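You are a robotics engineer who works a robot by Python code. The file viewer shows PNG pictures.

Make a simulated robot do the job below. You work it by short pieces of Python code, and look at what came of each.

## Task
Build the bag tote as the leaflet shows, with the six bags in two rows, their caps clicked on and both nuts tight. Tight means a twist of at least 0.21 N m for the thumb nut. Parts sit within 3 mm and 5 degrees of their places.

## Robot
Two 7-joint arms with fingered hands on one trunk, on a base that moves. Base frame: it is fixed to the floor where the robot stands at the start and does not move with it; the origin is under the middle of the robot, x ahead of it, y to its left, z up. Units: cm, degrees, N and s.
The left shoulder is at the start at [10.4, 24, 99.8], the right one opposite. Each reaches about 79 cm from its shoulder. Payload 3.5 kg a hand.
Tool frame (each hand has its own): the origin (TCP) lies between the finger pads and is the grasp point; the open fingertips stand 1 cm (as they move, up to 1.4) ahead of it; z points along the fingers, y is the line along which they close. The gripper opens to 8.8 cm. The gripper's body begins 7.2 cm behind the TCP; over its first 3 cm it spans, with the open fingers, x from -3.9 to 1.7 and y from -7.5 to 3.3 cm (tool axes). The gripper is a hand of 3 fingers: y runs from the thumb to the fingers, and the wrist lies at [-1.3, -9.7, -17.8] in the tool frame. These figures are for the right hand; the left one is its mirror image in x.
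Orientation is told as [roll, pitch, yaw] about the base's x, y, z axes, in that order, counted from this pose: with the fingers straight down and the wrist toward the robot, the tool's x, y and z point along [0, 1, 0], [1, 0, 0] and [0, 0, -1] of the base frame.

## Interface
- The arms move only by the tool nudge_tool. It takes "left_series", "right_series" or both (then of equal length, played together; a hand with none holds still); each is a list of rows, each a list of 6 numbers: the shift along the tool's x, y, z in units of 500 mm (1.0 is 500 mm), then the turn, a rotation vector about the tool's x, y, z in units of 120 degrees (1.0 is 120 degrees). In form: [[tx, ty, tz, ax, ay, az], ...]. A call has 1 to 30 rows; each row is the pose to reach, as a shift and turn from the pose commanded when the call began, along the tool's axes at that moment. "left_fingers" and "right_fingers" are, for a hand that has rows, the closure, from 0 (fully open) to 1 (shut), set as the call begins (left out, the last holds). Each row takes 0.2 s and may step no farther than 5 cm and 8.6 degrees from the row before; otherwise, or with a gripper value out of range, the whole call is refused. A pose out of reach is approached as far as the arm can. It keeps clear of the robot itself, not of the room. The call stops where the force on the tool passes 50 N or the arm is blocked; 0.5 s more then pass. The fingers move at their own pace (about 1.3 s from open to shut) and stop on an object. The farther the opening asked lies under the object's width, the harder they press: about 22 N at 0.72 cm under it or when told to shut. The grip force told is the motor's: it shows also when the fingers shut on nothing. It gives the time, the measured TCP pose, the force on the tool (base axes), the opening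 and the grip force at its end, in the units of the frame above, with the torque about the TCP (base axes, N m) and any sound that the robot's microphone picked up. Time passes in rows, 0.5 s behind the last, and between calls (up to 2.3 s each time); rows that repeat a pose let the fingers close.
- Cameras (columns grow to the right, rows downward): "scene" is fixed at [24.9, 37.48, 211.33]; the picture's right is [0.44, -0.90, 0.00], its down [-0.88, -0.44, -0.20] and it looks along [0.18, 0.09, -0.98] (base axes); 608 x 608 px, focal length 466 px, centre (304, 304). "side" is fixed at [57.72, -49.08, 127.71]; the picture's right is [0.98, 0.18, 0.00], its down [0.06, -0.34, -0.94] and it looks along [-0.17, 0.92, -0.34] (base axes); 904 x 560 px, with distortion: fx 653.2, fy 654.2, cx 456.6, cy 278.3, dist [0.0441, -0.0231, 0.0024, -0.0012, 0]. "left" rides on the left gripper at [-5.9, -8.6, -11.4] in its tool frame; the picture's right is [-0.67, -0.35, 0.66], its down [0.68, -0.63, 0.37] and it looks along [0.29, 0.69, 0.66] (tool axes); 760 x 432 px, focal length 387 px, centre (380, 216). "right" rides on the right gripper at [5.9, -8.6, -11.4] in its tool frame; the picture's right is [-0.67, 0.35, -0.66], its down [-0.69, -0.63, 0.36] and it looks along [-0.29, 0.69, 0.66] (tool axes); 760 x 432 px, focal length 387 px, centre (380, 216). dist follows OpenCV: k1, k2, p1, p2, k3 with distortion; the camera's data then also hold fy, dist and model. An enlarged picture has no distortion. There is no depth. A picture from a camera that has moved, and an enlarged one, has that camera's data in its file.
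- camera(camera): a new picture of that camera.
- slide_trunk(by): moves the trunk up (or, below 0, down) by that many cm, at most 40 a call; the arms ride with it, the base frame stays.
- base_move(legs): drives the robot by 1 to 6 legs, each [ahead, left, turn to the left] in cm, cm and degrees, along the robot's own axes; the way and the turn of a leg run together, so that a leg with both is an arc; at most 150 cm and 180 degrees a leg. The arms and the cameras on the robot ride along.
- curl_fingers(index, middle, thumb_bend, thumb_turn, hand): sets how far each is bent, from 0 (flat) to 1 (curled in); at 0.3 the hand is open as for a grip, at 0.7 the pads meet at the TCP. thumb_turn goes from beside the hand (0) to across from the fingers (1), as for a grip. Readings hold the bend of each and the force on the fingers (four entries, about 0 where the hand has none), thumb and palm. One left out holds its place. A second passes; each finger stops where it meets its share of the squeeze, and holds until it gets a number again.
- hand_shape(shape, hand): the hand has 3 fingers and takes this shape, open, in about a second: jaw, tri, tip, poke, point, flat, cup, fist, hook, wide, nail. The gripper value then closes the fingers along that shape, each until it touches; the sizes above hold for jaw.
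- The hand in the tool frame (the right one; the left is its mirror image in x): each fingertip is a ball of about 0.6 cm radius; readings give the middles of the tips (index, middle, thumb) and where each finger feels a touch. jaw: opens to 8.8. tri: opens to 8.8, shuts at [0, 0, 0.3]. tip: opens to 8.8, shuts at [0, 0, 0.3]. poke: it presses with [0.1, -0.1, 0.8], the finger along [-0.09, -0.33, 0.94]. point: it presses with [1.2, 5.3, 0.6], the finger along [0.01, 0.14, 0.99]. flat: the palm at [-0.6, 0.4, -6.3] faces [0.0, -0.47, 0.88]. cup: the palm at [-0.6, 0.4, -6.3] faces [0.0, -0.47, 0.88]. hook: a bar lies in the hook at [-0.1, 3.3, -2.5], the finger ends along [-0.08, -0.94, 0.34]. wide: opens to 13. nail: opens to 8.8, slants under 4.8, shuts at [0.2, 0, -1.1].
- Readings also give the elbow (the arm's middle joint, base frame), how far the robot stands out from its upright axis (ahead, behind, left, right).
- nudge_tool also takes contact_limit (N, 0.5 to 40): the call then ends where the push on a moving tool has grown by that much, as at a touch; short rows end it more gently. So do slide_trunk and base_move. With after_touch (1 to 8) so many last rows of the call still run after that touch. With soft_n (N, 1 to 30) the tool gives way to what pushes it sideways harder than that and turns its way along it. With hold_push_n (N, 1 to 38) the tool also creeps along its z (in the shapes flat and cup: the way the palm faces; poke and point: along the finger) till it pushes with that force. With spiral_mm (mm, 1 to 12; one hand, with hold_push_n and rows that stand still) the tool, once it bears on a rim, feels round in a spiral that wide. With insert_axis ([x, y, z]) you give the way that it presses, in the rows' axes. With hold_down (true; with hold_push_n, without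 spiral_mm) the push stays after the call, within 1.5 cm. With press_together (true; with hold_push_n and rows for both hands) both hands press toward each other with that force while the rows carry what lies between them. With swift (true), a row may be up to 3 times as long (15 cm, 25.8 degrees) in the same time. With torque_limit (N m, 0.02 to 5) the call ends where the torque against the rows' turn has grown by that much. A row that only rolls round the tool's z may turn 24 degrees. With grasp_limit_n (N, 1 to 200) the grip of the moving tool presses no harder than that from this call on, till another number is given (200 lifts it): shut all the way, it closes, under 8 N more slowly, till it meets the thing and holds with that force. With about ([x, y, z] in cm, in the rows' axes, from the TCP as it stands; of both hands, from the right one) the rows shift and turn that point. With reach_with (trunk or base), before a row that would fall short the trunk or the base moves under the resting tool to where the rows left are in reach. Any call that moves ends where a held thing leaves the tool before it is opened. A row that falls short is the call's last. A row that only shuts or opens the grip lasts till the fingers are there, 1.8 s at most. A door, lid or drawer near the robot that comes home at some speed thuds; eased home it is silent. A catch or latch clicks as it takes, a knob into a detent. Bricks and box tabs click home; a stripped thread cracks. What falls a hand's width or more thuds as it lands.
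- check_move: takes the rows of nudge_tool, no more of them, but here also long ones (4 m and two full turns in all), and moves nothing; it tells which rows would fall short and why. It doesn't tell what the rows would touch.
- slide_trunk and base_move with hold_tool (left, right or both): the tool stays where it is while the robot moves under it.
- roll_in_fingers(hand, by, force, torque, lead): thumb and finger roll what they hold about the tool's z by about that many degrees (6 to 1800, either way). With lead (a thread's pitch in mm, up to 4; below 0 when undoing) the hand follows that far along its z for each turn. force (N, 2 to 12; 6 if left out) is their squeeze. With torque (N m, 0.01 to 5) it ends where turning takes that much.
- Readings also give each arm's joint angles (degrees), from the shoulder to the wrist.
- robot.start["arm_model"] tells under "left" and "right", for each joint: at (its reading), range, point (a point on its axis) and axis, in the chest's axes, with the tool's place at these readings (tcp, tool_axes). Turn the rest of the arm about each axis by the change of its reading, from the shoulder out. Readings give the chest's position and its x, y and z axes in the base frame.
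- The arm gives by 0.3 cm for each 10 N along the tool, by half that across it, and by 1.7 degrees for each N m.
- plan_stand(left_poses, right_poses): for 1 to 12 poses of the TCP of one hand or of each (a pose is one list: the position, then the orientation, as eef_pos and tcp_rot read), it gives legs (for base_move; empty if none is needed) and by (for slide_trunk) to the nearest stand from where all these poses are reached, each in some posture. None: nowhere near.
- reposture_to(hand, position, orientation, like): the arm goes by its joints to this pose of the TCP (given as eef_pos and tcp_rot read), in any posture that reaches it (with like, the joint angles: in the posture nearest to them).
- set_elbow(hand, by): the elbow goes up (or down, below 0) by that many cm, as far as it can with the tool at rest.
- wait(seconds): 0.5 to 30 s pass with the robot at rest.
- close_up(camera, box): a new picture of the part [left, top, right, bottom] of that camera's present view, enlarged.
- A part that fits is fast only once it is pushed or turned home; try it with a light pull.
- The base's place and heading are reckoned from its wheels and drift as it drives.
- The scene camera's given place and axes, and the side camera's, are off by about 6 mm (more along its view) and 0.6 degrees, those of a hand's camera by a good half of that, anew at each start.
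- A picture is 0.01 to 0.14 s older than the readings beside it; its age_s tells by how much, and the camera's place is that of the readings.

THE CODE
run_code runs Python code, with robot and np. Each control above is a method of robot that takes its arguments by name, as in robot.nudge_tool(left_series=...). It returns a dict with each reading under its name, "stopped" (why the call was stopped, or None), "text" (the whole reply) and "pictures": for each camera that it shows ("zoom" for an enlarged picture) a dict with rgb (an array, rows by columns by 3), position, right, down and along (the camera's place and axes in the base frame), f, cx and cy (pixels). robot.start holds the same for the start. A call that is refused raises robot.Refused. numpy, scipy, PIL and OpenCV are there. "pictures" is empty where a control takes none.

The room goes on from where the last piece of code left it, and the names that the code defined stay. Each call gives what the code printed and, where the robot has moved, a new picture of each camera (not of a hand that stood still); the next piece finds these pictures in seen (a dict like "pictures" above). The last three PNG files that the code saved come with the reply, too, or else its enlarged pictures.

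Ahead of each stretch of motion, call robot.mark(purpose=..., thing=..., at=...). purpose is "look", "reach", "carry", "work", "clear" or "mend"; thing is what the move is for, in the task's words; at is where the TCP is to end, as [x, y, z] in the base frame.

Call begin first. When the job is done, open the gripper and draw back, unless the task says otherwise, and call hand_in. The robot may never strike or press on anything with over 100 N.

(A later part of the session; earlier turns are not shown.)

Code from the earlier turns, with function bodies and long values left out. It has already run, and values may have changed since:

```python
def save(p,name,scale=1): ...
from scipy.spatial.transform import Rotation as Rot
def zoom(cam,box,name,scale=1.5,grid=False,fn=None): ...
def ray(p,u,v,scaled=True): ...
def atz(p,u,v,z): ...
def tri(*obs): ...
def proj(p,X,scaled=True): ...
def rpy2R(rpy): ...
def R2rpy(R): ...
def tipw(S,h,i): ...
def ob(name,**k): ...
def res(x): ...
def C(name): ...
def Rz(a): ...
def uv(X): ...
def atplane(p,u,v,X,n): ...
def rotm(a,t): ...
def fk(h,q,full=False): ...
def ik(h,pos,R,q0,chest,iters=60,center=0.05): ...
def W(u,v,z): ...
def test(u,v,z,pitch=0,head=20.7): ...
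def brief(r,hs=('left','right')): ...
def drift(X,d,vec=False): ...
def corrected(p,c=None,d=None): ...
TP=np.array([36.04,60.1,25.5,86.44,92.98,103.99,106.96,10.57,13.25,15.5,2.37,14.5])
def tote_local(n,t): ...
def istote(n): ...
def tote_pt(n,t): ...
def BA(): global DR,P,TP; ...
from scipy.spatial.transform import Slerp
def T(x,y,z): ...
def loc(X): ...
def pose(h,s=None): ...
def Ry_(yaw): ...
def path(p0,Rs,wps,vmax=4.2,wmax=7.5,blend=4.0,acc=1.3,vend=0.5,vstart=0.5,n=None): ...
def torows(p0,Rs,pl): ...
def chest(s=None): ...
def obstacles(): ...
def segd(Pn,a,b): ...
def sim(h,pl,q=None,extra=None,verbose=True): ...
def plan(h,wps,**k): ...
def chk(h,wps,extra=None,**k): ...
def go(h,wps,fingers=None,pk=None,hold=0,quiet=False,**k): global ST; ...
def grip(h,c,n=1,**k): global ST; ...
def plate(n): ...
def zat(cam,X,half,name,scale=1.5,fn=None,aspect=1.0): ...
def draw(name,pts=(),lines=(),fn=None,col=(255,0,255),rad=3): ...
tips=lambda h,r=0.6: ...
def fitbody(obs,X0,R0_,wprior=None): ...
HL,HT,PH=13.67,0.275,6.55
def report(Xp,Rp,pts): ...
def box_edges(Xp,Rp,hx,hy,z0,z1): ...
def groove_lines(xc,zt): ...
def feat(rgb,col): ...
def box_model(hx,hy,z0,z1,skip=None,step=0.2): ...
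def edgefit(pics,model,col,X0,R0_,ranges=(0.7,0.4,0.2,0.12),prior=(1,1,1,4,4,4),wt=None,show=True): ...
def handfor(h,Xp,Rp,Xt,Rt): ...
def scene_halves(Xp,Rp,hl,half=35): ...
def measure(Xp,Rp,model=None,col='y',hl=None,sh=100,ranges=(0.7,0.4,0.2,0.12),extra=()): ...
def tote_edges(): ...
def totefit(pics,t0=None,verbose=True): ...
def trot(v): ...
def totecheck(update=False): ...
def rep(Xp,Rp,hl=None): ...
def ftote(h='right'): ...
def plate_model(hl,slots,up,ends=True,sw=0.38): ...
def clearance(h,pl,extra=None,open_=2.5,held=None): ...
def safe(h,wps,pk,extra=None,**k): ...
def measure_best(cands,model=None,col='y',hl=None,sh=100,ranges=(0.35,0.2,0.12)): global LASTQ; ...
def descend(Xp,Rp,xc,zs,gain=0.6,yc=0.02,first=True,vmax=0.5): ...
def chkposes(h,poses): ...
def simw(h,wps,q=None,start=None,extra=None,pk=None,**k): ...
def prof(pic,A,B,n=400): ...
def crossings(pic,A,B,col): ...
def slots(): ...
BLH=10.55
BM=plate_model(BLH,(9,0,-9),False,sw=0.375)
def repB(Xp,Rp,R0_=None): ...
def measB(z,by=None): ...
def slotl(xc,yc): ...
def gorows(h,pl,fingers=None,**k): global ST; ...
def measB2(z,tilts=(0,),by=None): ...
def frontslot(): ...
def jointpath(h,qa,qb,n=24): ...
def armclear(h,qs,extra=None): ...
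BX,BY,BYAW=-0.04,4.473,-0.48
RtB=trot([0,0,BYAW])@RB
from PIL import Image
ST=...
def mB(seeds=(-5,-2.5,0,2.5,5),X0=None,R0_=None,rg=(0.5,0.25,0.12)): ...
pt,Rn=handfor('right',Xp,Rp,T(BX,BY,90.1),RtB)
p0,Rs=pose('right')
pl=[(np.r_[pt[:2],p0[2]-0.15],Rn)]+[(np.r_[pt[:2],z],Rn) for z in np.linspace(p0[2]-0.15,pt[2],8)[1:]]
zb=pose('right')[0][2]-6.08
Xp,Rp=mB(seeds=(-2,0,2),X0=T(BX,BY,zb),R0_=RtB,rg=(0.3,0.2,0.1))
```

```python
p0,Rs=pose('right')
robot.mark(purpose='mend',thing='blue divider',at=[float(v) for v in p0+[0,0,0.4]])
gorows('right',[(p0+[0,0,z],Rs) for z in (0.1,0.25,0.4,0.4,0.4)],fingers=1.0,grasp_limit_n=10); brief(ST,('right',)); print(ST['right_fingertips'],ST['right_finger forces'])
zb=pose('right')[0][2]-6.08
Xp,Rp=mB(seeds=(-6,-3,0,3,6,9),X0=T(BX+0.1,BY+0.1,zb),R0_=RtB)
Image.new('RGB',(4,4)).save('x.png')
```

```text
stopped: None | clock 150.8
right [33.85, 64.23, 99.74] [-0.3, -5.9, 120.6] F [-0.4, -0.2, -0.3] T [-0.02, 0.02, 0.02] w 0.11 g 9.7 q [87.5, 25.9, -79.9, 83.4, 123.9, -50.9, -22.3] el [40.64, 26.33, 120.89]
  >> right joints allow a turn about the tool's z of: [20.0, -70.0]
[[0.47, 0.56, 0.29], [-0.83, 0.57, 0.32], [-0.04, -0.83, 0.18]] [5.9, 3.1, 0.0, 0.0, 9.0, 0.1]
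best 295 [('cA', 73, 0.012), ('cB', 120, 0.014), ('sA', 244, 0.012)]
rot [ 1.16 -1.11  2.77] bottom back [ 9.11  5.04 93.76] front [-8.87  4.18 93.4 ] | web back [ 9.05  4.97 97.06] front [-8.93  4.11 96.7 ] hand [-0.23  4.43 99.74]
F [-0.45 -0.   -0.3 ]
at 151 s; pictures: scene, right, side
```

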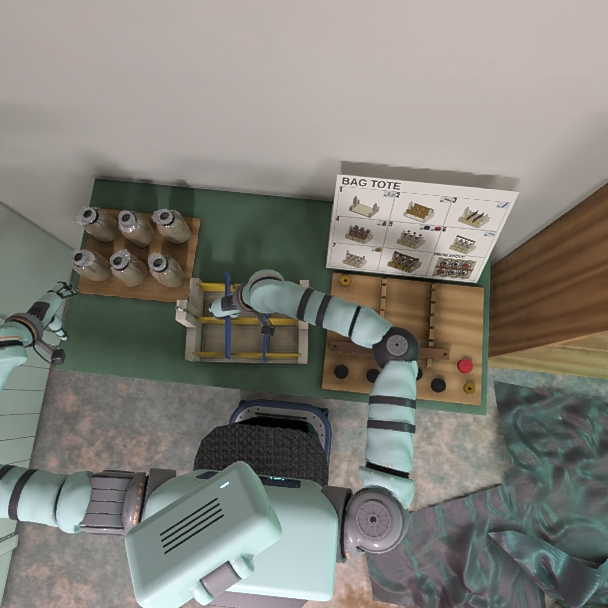

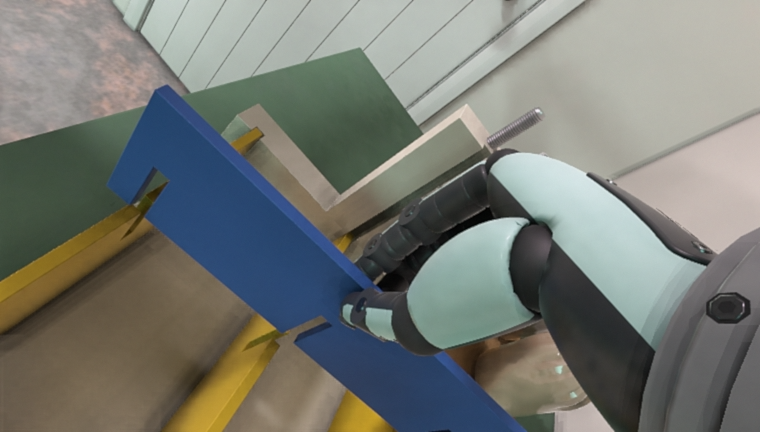

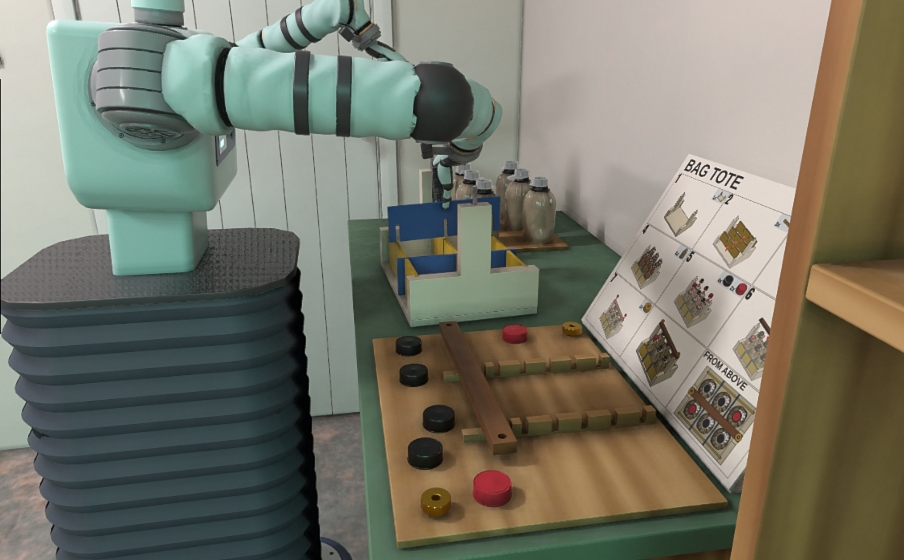

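```python
pt,Rn=handfor('right',Xp,Rp,T(BX,BY,93.4),RtB)
print(pt,R2rpy(Rn))
robot.mark(purpose='carry',thing='blue divider',at=[float(v) for v in pt])
go('right',[(pt,Rn)],pk=dict(vmax=1.0,wmax=1.5,vend=0.2,vstart=0.2,acc=0.3))
print(ST['right_fingertips'])
Xp,Rp=mB(X0=T(BX,BY,93.4),R0_=RtB)
Image.new('RGB',(4,4)).save('x.png')
```

```text
[33.8  64.21 99.57] [  0.87  -4.8  117.24]
stopped: None | clock 152.3
right [33.8, 64.23, 99.52] [1.0, -5.2, 117.0] F [0.1, -0.1, -1.5] T [-0.03, 0.01, 0.03] w 0.11 g 10.3 q [88.6, 26.2, -81.6, 84.4, 121.9, -48.8, -17.4] el [40.93, 26.42, 121.34]
  >> right joints allow a turn about the tool's z of: [20.0, -70.0]
[[0.4, 0.51, 0.31], [-0.81, 0.48, 0.4], [-0.04, -0.83, 0.18]]
best 277 [('cA', 89, 0.011), ('cB', 122, 0.015), ('sA', 248, 0.015)]
rot [ 0.42  0.75 -1.09] bottom back [ 8.86  4.28 93.27] front [-9.14  4.63 93.51] | web back [ 8.9   4.26 96.57] front [-9.09  4.6  96.81] hand [-0.27  4.45 99.52]
F [ 0.05 -0.13 -1.5 ]
at 152 s; pictures: scene, right, side
```

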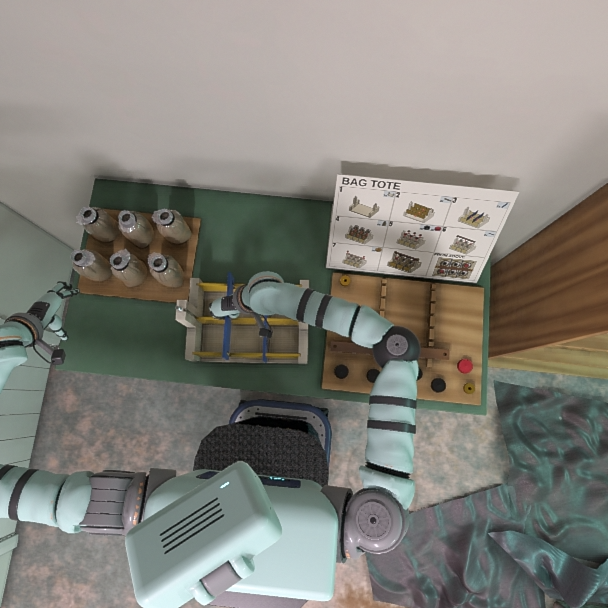

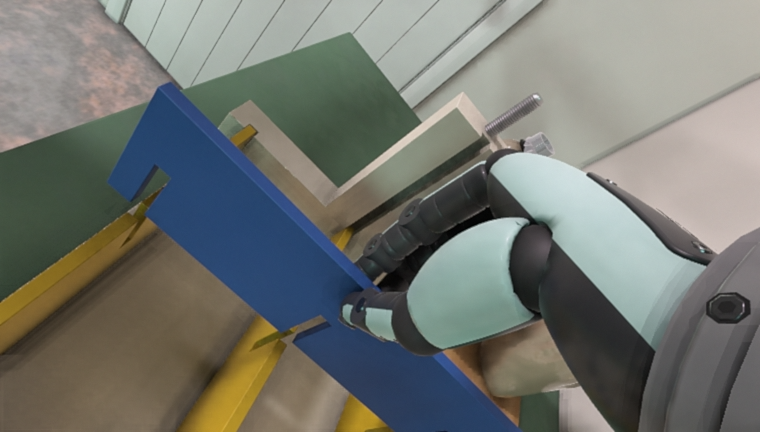

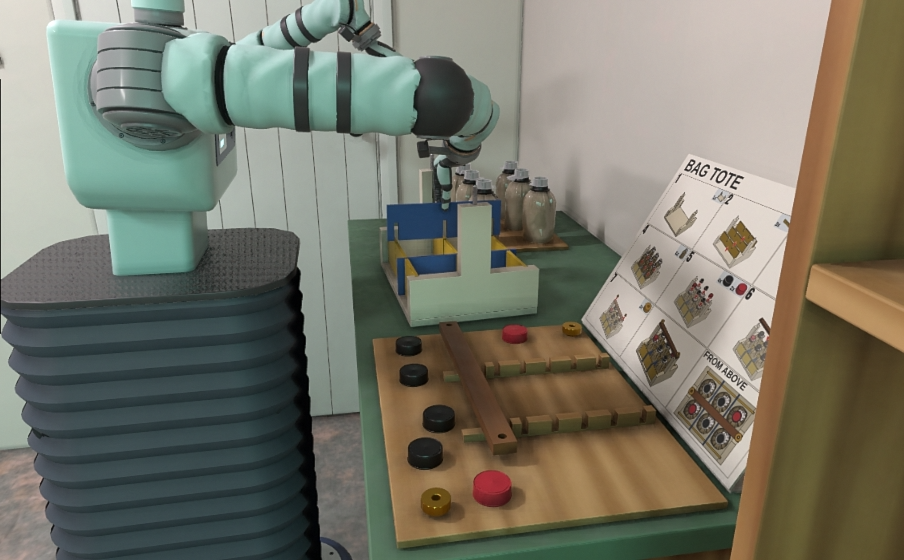

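```python
pt,Rn=handfor('right',Xp,Rp,T(BX,BY,90.1),RtB)
robot.mark(purpose='carry',thing='blue divider',at=[float(v) for v in pt])
p0,Rs=pose('right')
pl=[(np.r_[pt[:2],p0[2]-0.02],Rn)]+[(np.r_[pt[:2],z],Rn) for z in np.linspace(p0[2]-0.15,pt[2],8)]
gorows('right',pl,contact_limit=2.5); brief(ST,('right',)); print(ST['right_fingertips'])
zb=pose('right')[0][2]-6.13
Xp,Rp=mB(seeds=(-4,-2,0,2,4),X0=T(BX,BY,zb),R0_=RtB,rg=(0.3,0.2,0.1))
draw('sA',lines=box_edges(Xp,Rp,HT,BLH,0,PH),fn='sA')
```

```text
stopped: None | clock 154.6
right [33.79, 64.19, 96.34] [0.0, -4.6, 117.6] F [-0.6, -0.2, -1.4] T [-0.02, 0.01, -0.01] w 0.11 g 10.1 q [85.5, 24.5, -82.7, 82.8, 118.5, -47.2, -19.5] el [40.52, 26.75, 119.51]
  >> right joints allow a turn about the tool's z of: [10.0, -70.0]
[[0.4, 0.51, 0.31], [-0.81, 0.48, 0.4], [-0.04, -0.83, 0.18]]
best 203 [('cA', 56, 0.013), ('cB', 78, 0.01), ('sA', 135, 0.01)]
rot [-0.11 -0.04 -0.61] bottom back [ 8.95  4.24 90.19] front [-9.05  4.43 90.18] | web back [ 8.94  4.25 93.49] front [-9.05  4.44 93.48] hand [-0.3   4.42 96.34]
F [-0.63  0.08 -1.4 ]
at 155 s; pictures: scene, right, side, sA.png
```

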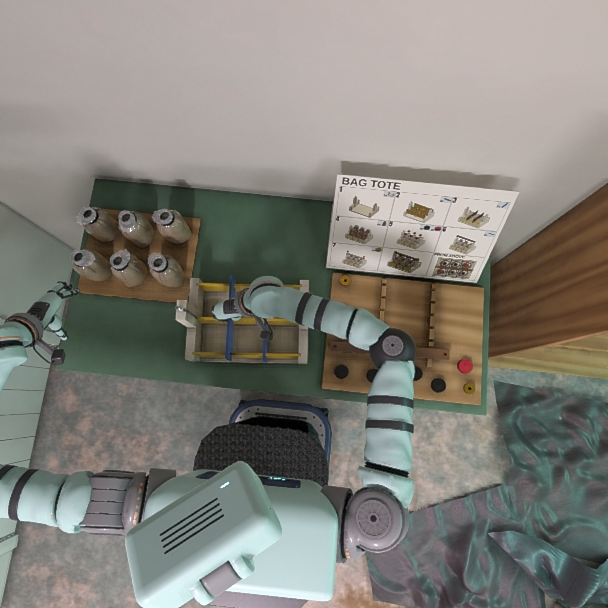

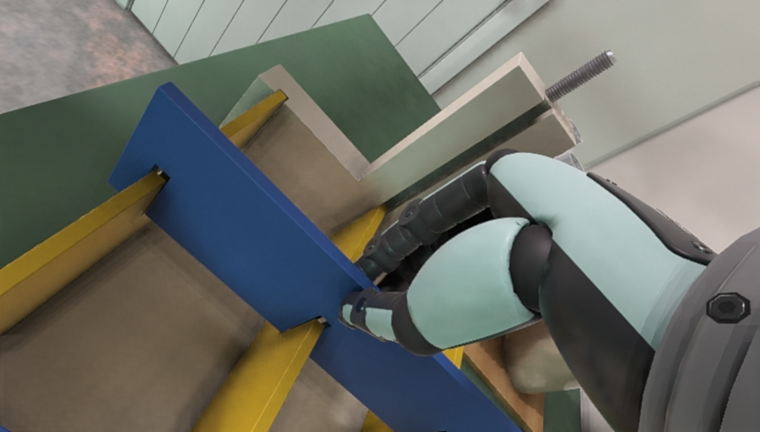

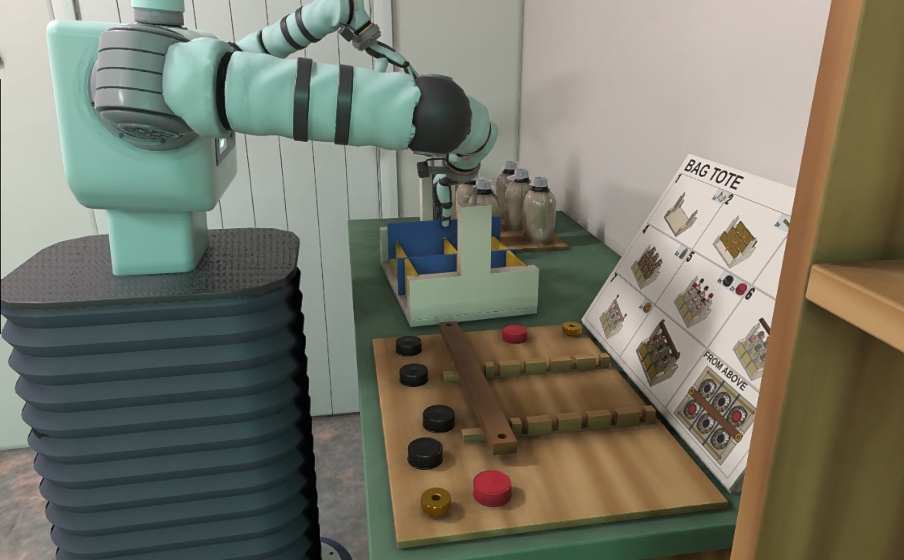

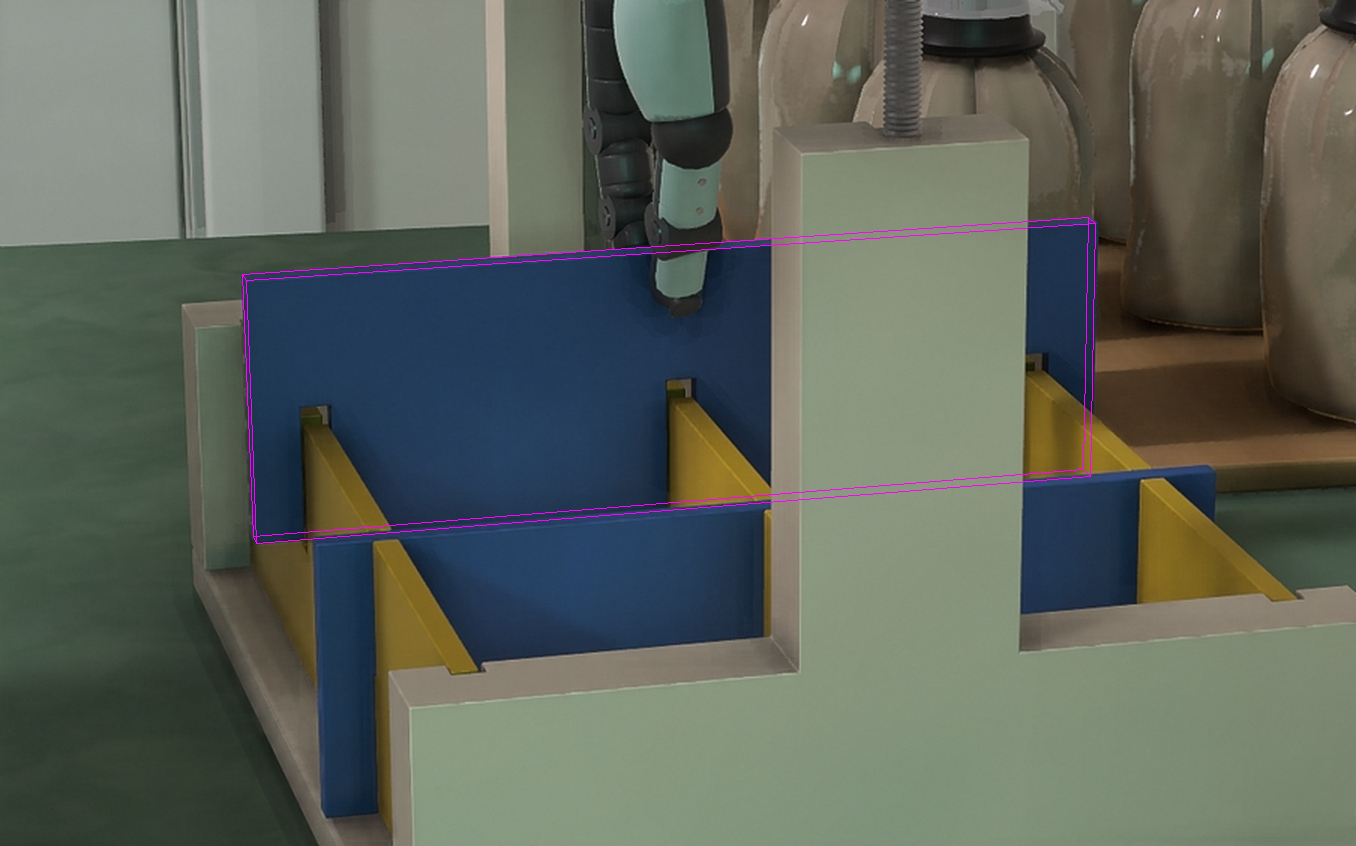

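```python
p0,Rs=pose('right')
d=Rz(TP[2])@np.array([0.01,0.135,0])
robot.mark(purpose='carry',thing='blue divider',at=[float(v) for v in p0+d+[0,0,-1.6]])
pl=[(p0+d+[0,0,z],Rs) for z in (-0.05,-0.15,-0.3,-0.5,-0.75,-1.0,-1.3,-1.6)]
gorows('right',pl,contact_limit=2.5); brief(ST,('right',)); print(ST['right_fingertips'])
zb=pose('right')[0][2]-6.15
Xp,Rp=mB(seeds=(-2,0,2),X0=T(BX,BY,zb),R0_=RtB,rg=(0.25,0.15,0.1))
draw('sA',lines=box_edges(Xp,Rp,HT,BLH,0,PH),fn='sA')
```

```text
stopped: stopped in row 6 (right hand): the force on the tool changed by as much as was asked; the commanded pose now lies on the row's line, as far along as the tool got | clock 156.2
right [33.89, 64.38, 95.88] [0.0, -4.5, 117.6] F [-0.5, 0.0, 0.8] T [0.07, 0.0, 0.01] w 0.12 g 10.1 q [85.0, 23.9, -82.7, 82.2, 118.1, -47.1, -19.8] el [40.33, 26.88, 119.09]
  >> right joints allow a turn about the tool's z of: [10.0, -70.0] | stopped in row 6 (right hand): the force on the tool changed by as much as was asked; the commanded pose now lies on the row's line, as far along as the tool got
[[0.52, 0.64, 0.37], [-0.96, 0.46, 0.29], [-0.04, -0.83, 0.18]]
best 154 [('cA', 49, 0.012), ('cB', 78, 0.014), ('sA', 127, 0.015)]
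rot [ 0.09 -0.1  -3.28] bottom back [ 8.97  4.03 89.76] front [-9.    5.06 89.73] | web back [ 8.97  4.03 93.06] front [-9.01  5.06 93.03] hand [-0.12  4.54 95.88]
F [-0.45  0.22  0.8 ]
at 156 s; pictures: scene, right, side, sA.png
```

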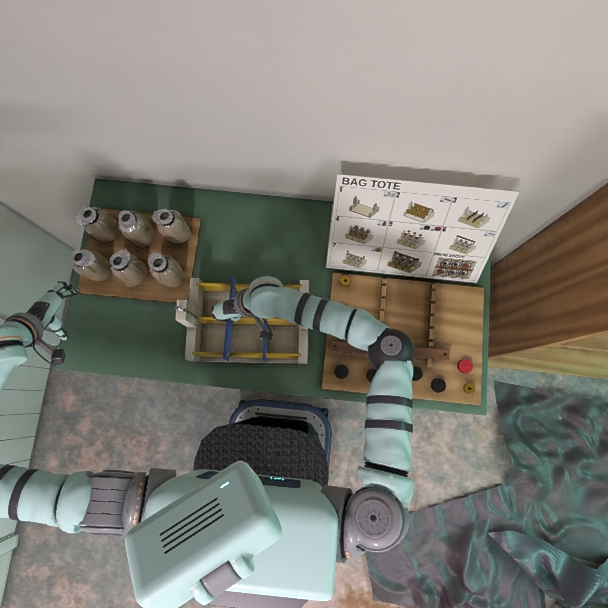

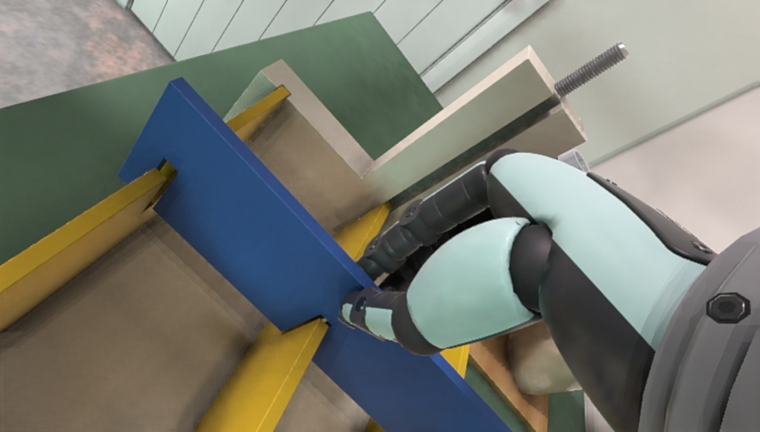

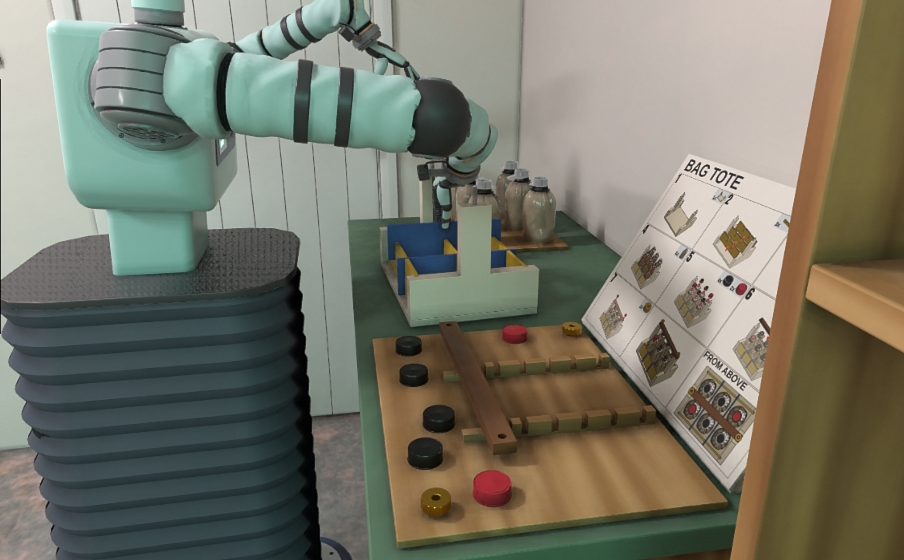

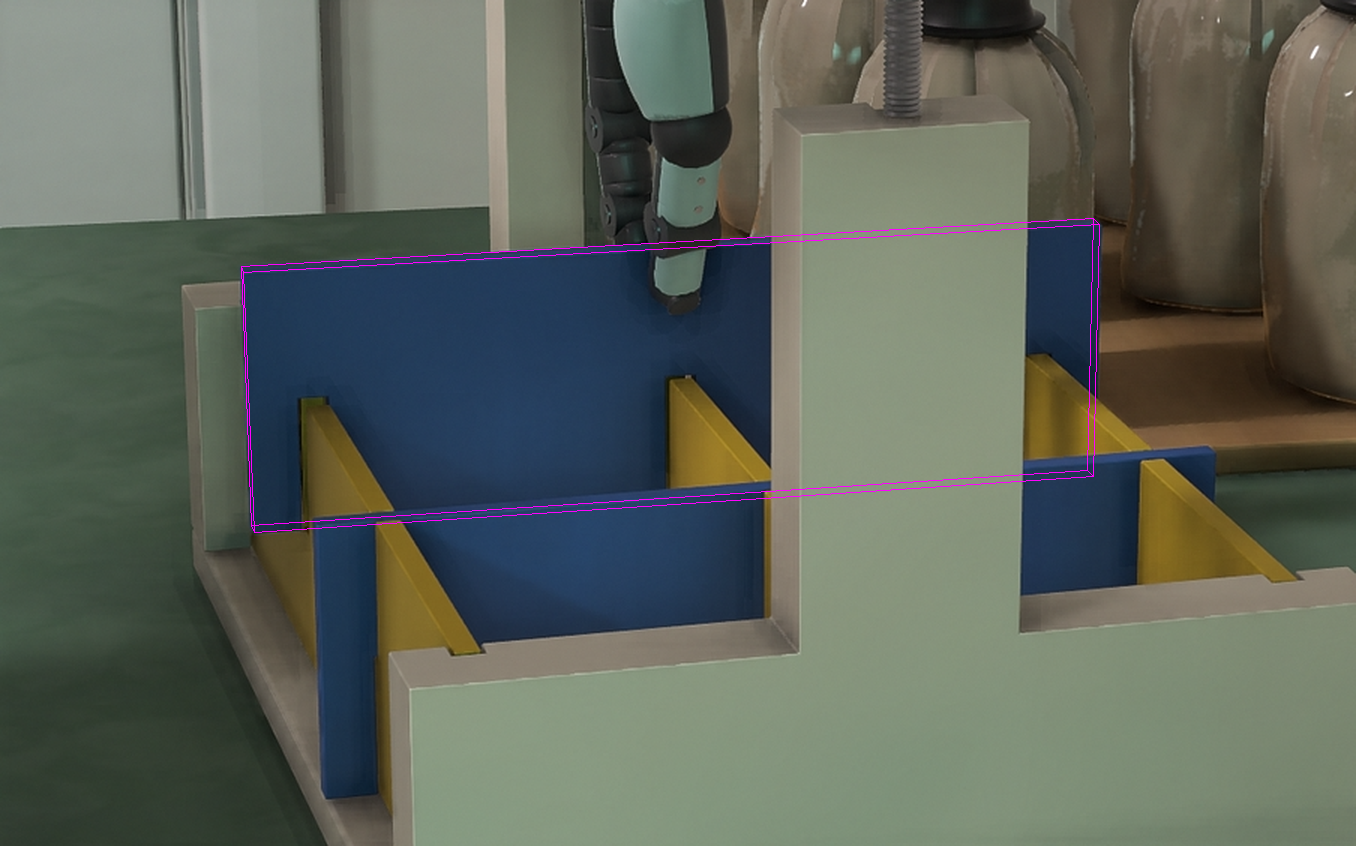

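```python
p0,Rs=pose('right')
pt,Rn=handfor('right',Xp,Rp,T(BX,BY,89.92),RtB)
print(pt-p0,R2rpy(Rn))
robot.mark(purpose='mend',thing='blue divider',at=[float(v) for v in pt])
sl=Slerp([0,1],Rot.from_matrix([Rs,Rn]))
pl=[(p0+[0,0,0.12],Rs)]+[(p0+(pt-p0)*[t,t,0]+[0,0,pt[2]-p0[2]],sl(t).as_matrix()) for t in (0.3,0.7,1.0)]
gorows('right',pl); brief(ST,('right',)); print(ST['right_fingertips'])
zb=pose('right')[0][2]-6.15
Xp,Rp=mB(seeds=(-4,-2,0,2,4),X0=T(BX,BY,zb),R0_=RtB,rg=(0.25,0.15,0.1))
Image.new('RGB',(4,4)).save('x.png')
```

```text
[ 0.02 -0.07  0.18] [  0.1   -4.41 120.39]
stopped: None | clock 157.3
right [33.84, 64.4, 96.06] [0.2, -4.4, 120.2] F [-0.6, -0.4, -1.0] T [0.02, -0.01, -0.02] w 0.13 g 10.1 q [84.3, 23.2, -81.2, 80.5, 121.2, -50.5, -23.6] el [40.33, 26.98, 118.87]
  >> right joints allow a turn about the tool's z of: [20.0, -60.0]
[[0.52, 0.64, 0.37], [-0.96, 0.46, 0.29], [-0.04, -0.83, 0.18]]
best 187 [('cA', 42, 0.007), ('cB', 56, 0.009), ('sA', 127, 0.009)]
rot [-2.12 -0.34 -1.04] bottom back [ 8.95  4.08 89.9 ] front [-9.05  4.4  89.79] | web back [ 8.93  4.2  93.2 ] front [-9.06  4.52 93.09] hand [-0.16  4.58 96.06]
F [-0.71 -0.1  -1.  ]
at 157 s; pictures: scene, side
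```

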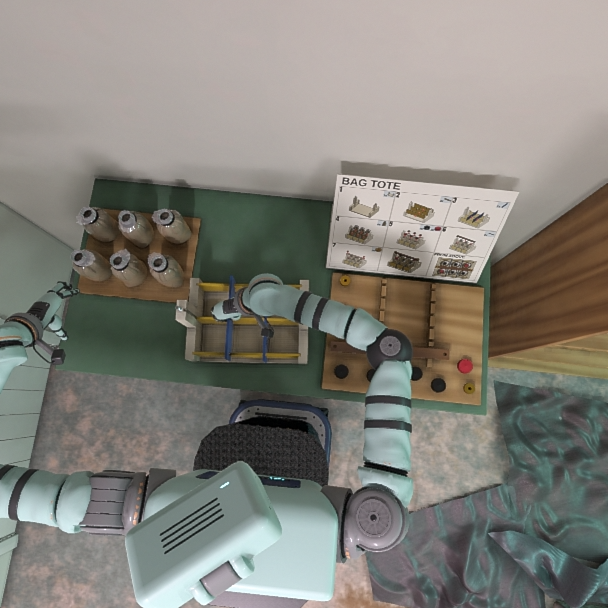

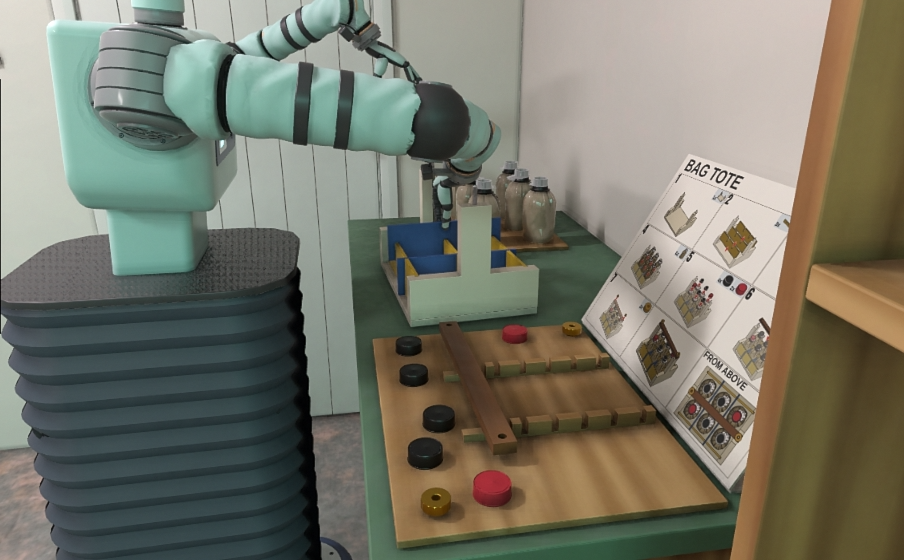

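```python
for lean in (-2,-1,0,1):
    X,R=measure_best([(T(BX,BY+0.06*lean-0.05,89.87),trot([lean,0,a])@RtB) for a in (-1,0,1)],model=BM,col='b',hl=BLH,sh=90,ranges=(0.2,0.12,0.08)); repB(X,R)
zat('scene',T(9,4.4,93.5),10,'a',1.5); zat('scene',T(-9,4.5,93.5),10,'b',1.5)
L=box_edges(Xp,Rp,HT,BLH,0,PH)
draw('a',lines=L); draw('b',lines=L)
zoom('right',[90,110,270,212],'c',1.5)
```

```text
best 171 [('cA', 53, 0.015), ('cB', 44, 0.006), ('sA', 129, 0.01)]
rot [ 0.43 -0.5  -1.12] bottom back [ 8.99  4.35 89.92] front [-9.01  4.7  89.76] | web back [ 8.96  4.33 93.22] front [-9.04  4.68 93.06] hand [-0.16  4.58 96.06]
best 191 [('cA', 40, 0.011), ('cB', 57, 0.005), ('sA', 127, 0.008)]
rot [-2.67 -0.32 -1.04] bottom back [ 8.94  4.02 89.9 ] front [-9.06  4.34 89.8 ] | web back [ 8.92  4.17 93.2 ] front [-9.07  4.49 93.09] hand [-0.16  4.58 96.06]
best 186 [('cA', 50, 0.01), ('cB', 59, 0.007), ('sA', 129, 0.011)]
rot [ 0.89 -0.55 -1.19] bottom back [ 9.    4.39 89.92] front [-9.    4.76 89.76] | web back [ 8.96  4.33 93.22] front [-9.03  4.71 93.06] hand [-0.16  4.58 96.06]
best 182 [('cA', 50, 0.009), ('cB', 58, 0.007), ('sA', 129, 0.012)]
rot [ 0.89 -0.54 -1.19] bottom back [ 9.    4.39 89.92] front [-9.    4.76 89.76] | web back [ 8.96  4.33 93.22] front [-9.03  4.71 93.06] hand [-0.16  4.58 96.06]
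at 157 s; pictures: a.png, b.png, c.png
```

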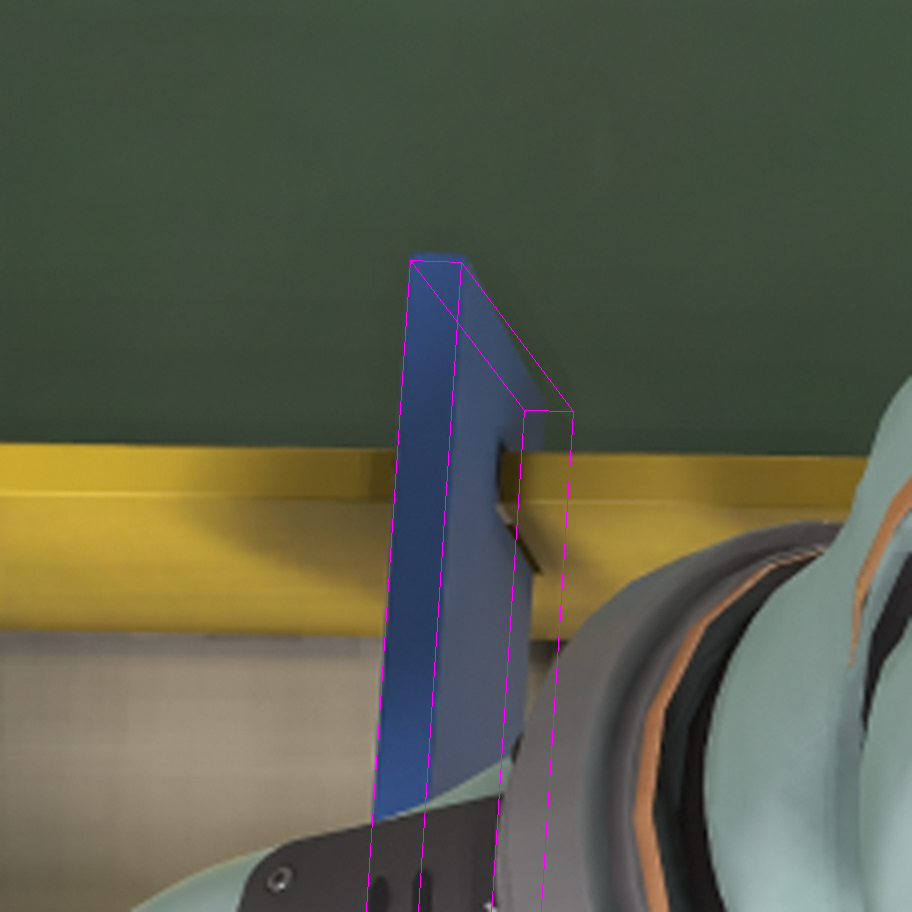

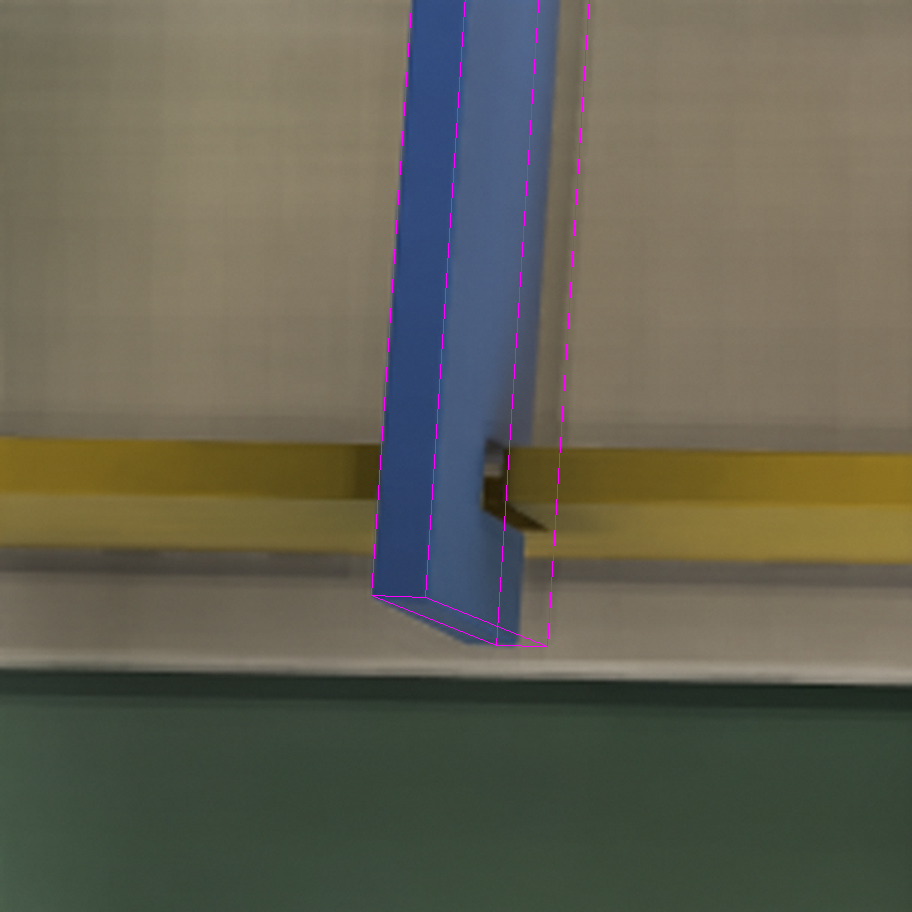

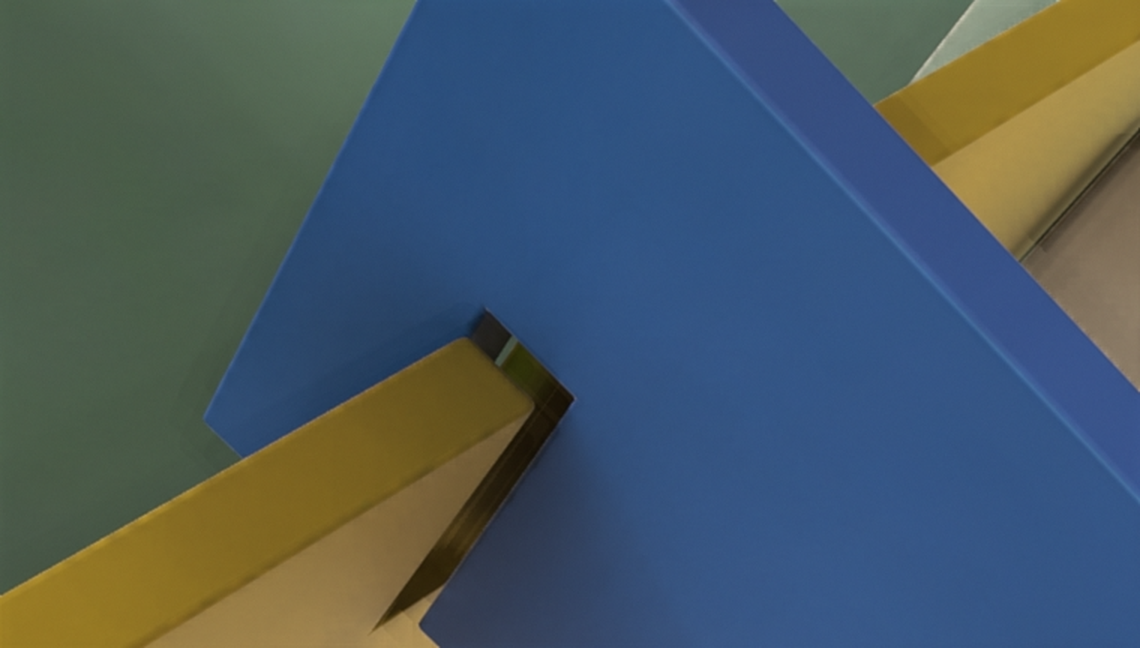

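```python
Xp,Rp=X,R
p0,Rs=pose('right')
wc=Xp+Rp@[0,0,3.3]
Rc=trot([-0.5,0.0,0.8]); pt=wc+Rc@(p0-wc)+Rz(TP[2])@np.array([0,-0.045,0.03]); Rn=Rc@Rs
robot.mark(purpose='carry',thing='blue divider',at=[float(v) for v in pt+[0,0,-1.2]])
pl=[(pt+[0,0,z],Rn) for z in (0,0,-0.12,-0.3,-0.55,-0.85,-1.2)]
gorows('right',pl,contact_limit=2.5); brief(ST,('right',)); print(ST['right_fingertips'])
def mB2(zb,seeds=(-3,-1.5,0,1.5,3)):
    X,R=measure_best([(T(BX,BY+0.03,zb),trot([0.3,0,a])@RtB) for a in seeds],model=BM,col='b',hl=BLH,sh=90,ranges=(0.2,0.12,0.08)); repB(X,R); print('F',ftote()); return X,R
Xp,Rp=mB2(pose('right')[0][2]-6.2)
L=box_edges(Xp,Rp,HT,BLH,0,PH)
zat('scene',T(9,4.4,93.5),10,'a',1.0); zat('scene',T(-9,4.5,93.5),10,'b',1.0); draw('a',lines=L); draw('b',lines=L); draw('sA',lines=L)
```

```text
stopped: stopped in row 5 (right hand): the force on the tool changed by as much as was asked; the commanded pose now lies on the row's line, as far along as the tool got | clock 158.8
right [33.77, 64.28, 95.79] [0.6, -3.9, 121.4] F [-0.2, -0.2, 0.0] T [0.02, 0.01, -0.03] w 0.13 g 9.9 q [84.2, 22.6, -80.8, 79.3, 122.2, -52.1, -24.6] el [40.13, 26.93, 118.53]
  >> right joints allow a turn about the tool's z of: [20.0, -60.0] | stopped in row 5 (right hand): the force on the tool changed by as much as was asked; the commanded pose now lies on the row's line, as far along as the tool got
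[[0.53, 0.57, 0.41], [-0.91, 0.61, 0.3], [-0.04, -0.83, 0.18]]
best 199 [('cA', 52, 0.007), ('cB', 68, 0.013), ('sA', 127, 0.008)]
rot [-0.52 -0.08  2.4 ] bottom back [ 9.01  4.83 89.75] front [-8.97  4.07 89.73] | web back [ 9.    4.86 93.05] front [-8.98  4.1  93.03] hand [-0.28  4.51 95.79]
F [-0.27 -0.09  0.  ]
at 159 s; pictures: scene, side, a.png, b.png, sA.png
```

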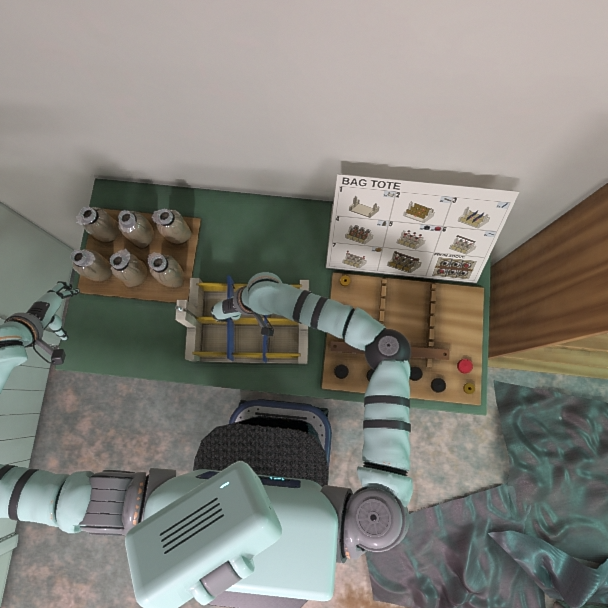

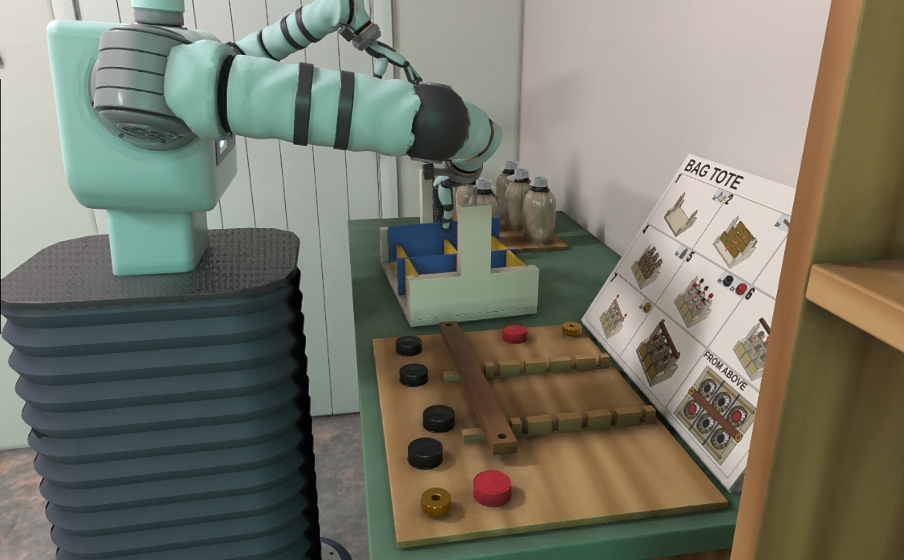

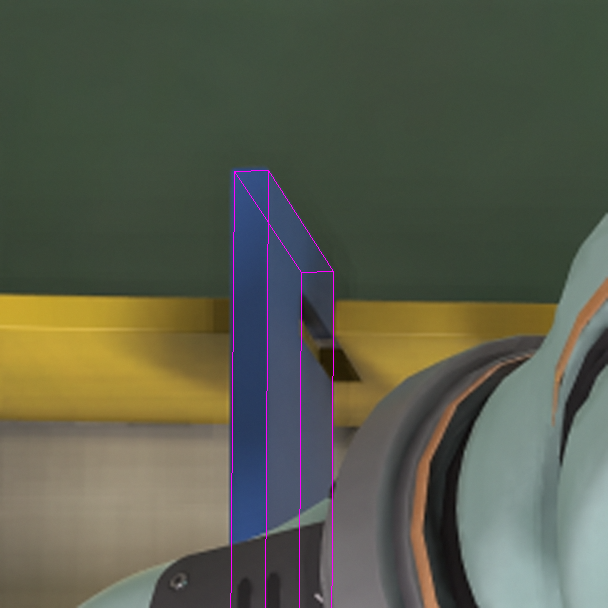

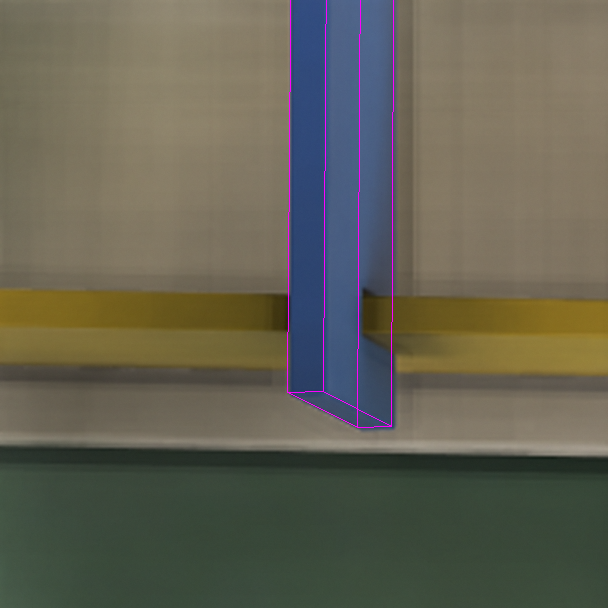

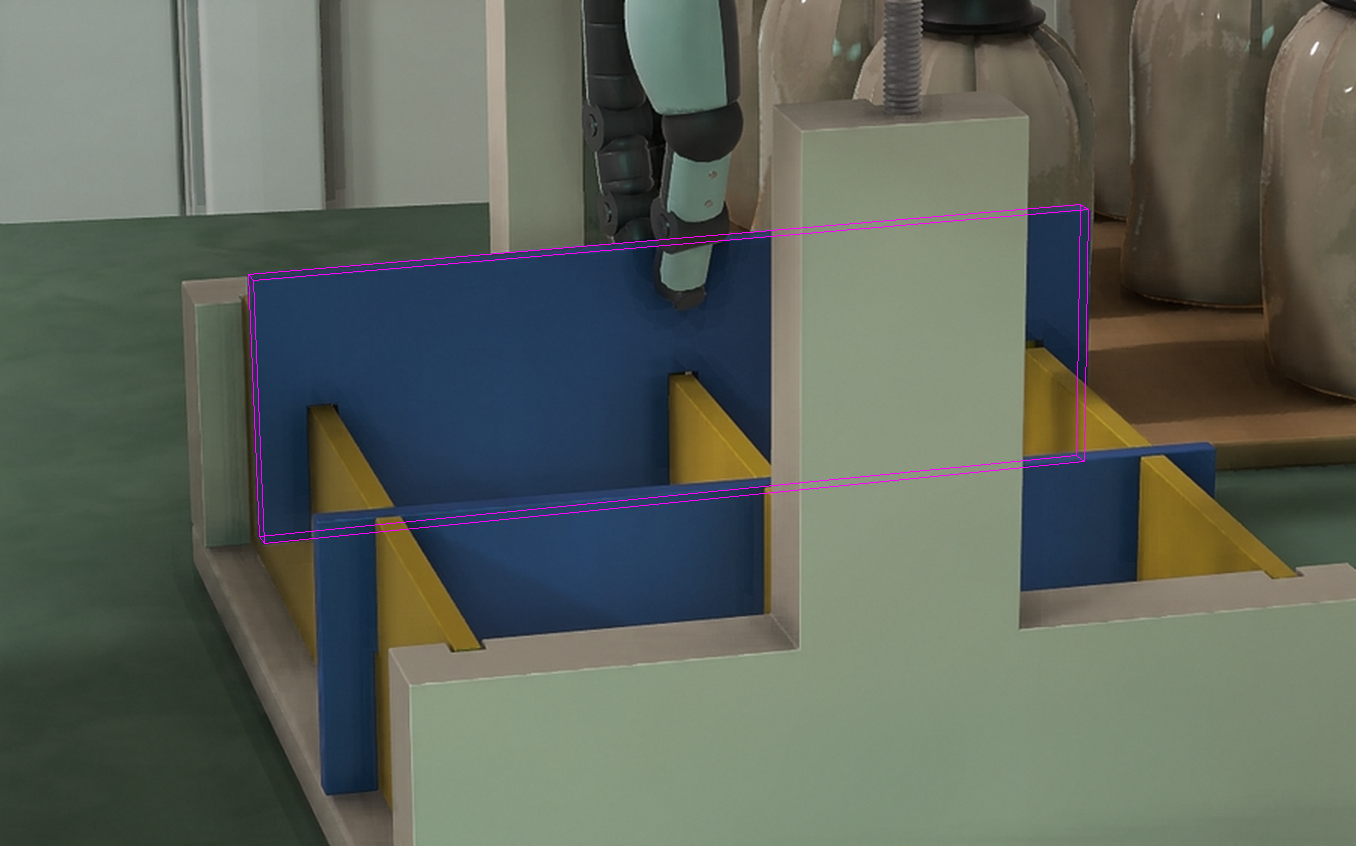

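```python
p0,Rs=pose('right')
RT=trot([0,-1.0,0])@RtB
pt,Rn=handfor('right',Xp,Rp,T(BX+0.01,BY,90.04),RT)
print(loc(pt)-loc(p0),R2rpy(Rn))
robot.mark(purpose='mend',thing='blue divider',at=[float(v) for v in pt])
sl=Slerp([0,1],Rot.from_matrix([Rs,Rn]))
pl=[(p0+[0,0,0.2],Rs)]+[(p0+(pt-p0)*[t,t,0]+[0,0,pt[2]-p0[2]],sl(t).as_matrix()) for t in (0.3,0.7,1.0)]
gorows('right',pl); brief(ST,('right',)); print(ST['right_fingertips'])
def showB():
    L=box_edges(Xp,Rp,HT,BLH,0,PH)
    zat('scene',T(9,4.4,93.5),10,'a',1.0); zat('scene',T(-9,4.5,93.5),10,'b',1.0); draw('a',lines=L); draw('b',lines=L); draw('sA',lines=L)
Xp,Rp=mB2(pose('right')[0][2]-6.1); showB()
```

```text
[-0.14 -0.02  0.3 ] [ -0.36  -4.38 118.6 ]
stopped: None | clock 159.9
right [33.62, 64.2, 96.16] [-0.5, -4.5, 118.5] F [0.5, 0.0, -1.5] T [-0.01, 0.02, 0.02] w 0.13 g 10.1 q [84.9, 24.1, -82.2, 82.7, 117.9, -47.8, -20.4] el [40.34, 26.57, 118.95]
  >> right joints allow a turn about the tool's z of: [10.0, -70.0]
[[0.53, 0.57, 0.41], [-0.91, 0.61, 0.3], [-0.04, -0.83, 0.18]]
best 196 [('cA', 54, 0.01), ('cB', 70, 0.011), ('sA', 131, 0.01)]
rot [ 0.14 -1.62 -0.12] bottom back [ 8.99  4.48 90.25] front [-9.    4.52 89.75] | web back [ 8.9   4.47 93.55] front [-9.1   4.51 93.05] hand [-0.45  4.5  96.16]
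F [ 0.45 -0.22 -1.5 ]
at 160 s; pictures: scene, side, a.png, b.png, sA.png
```

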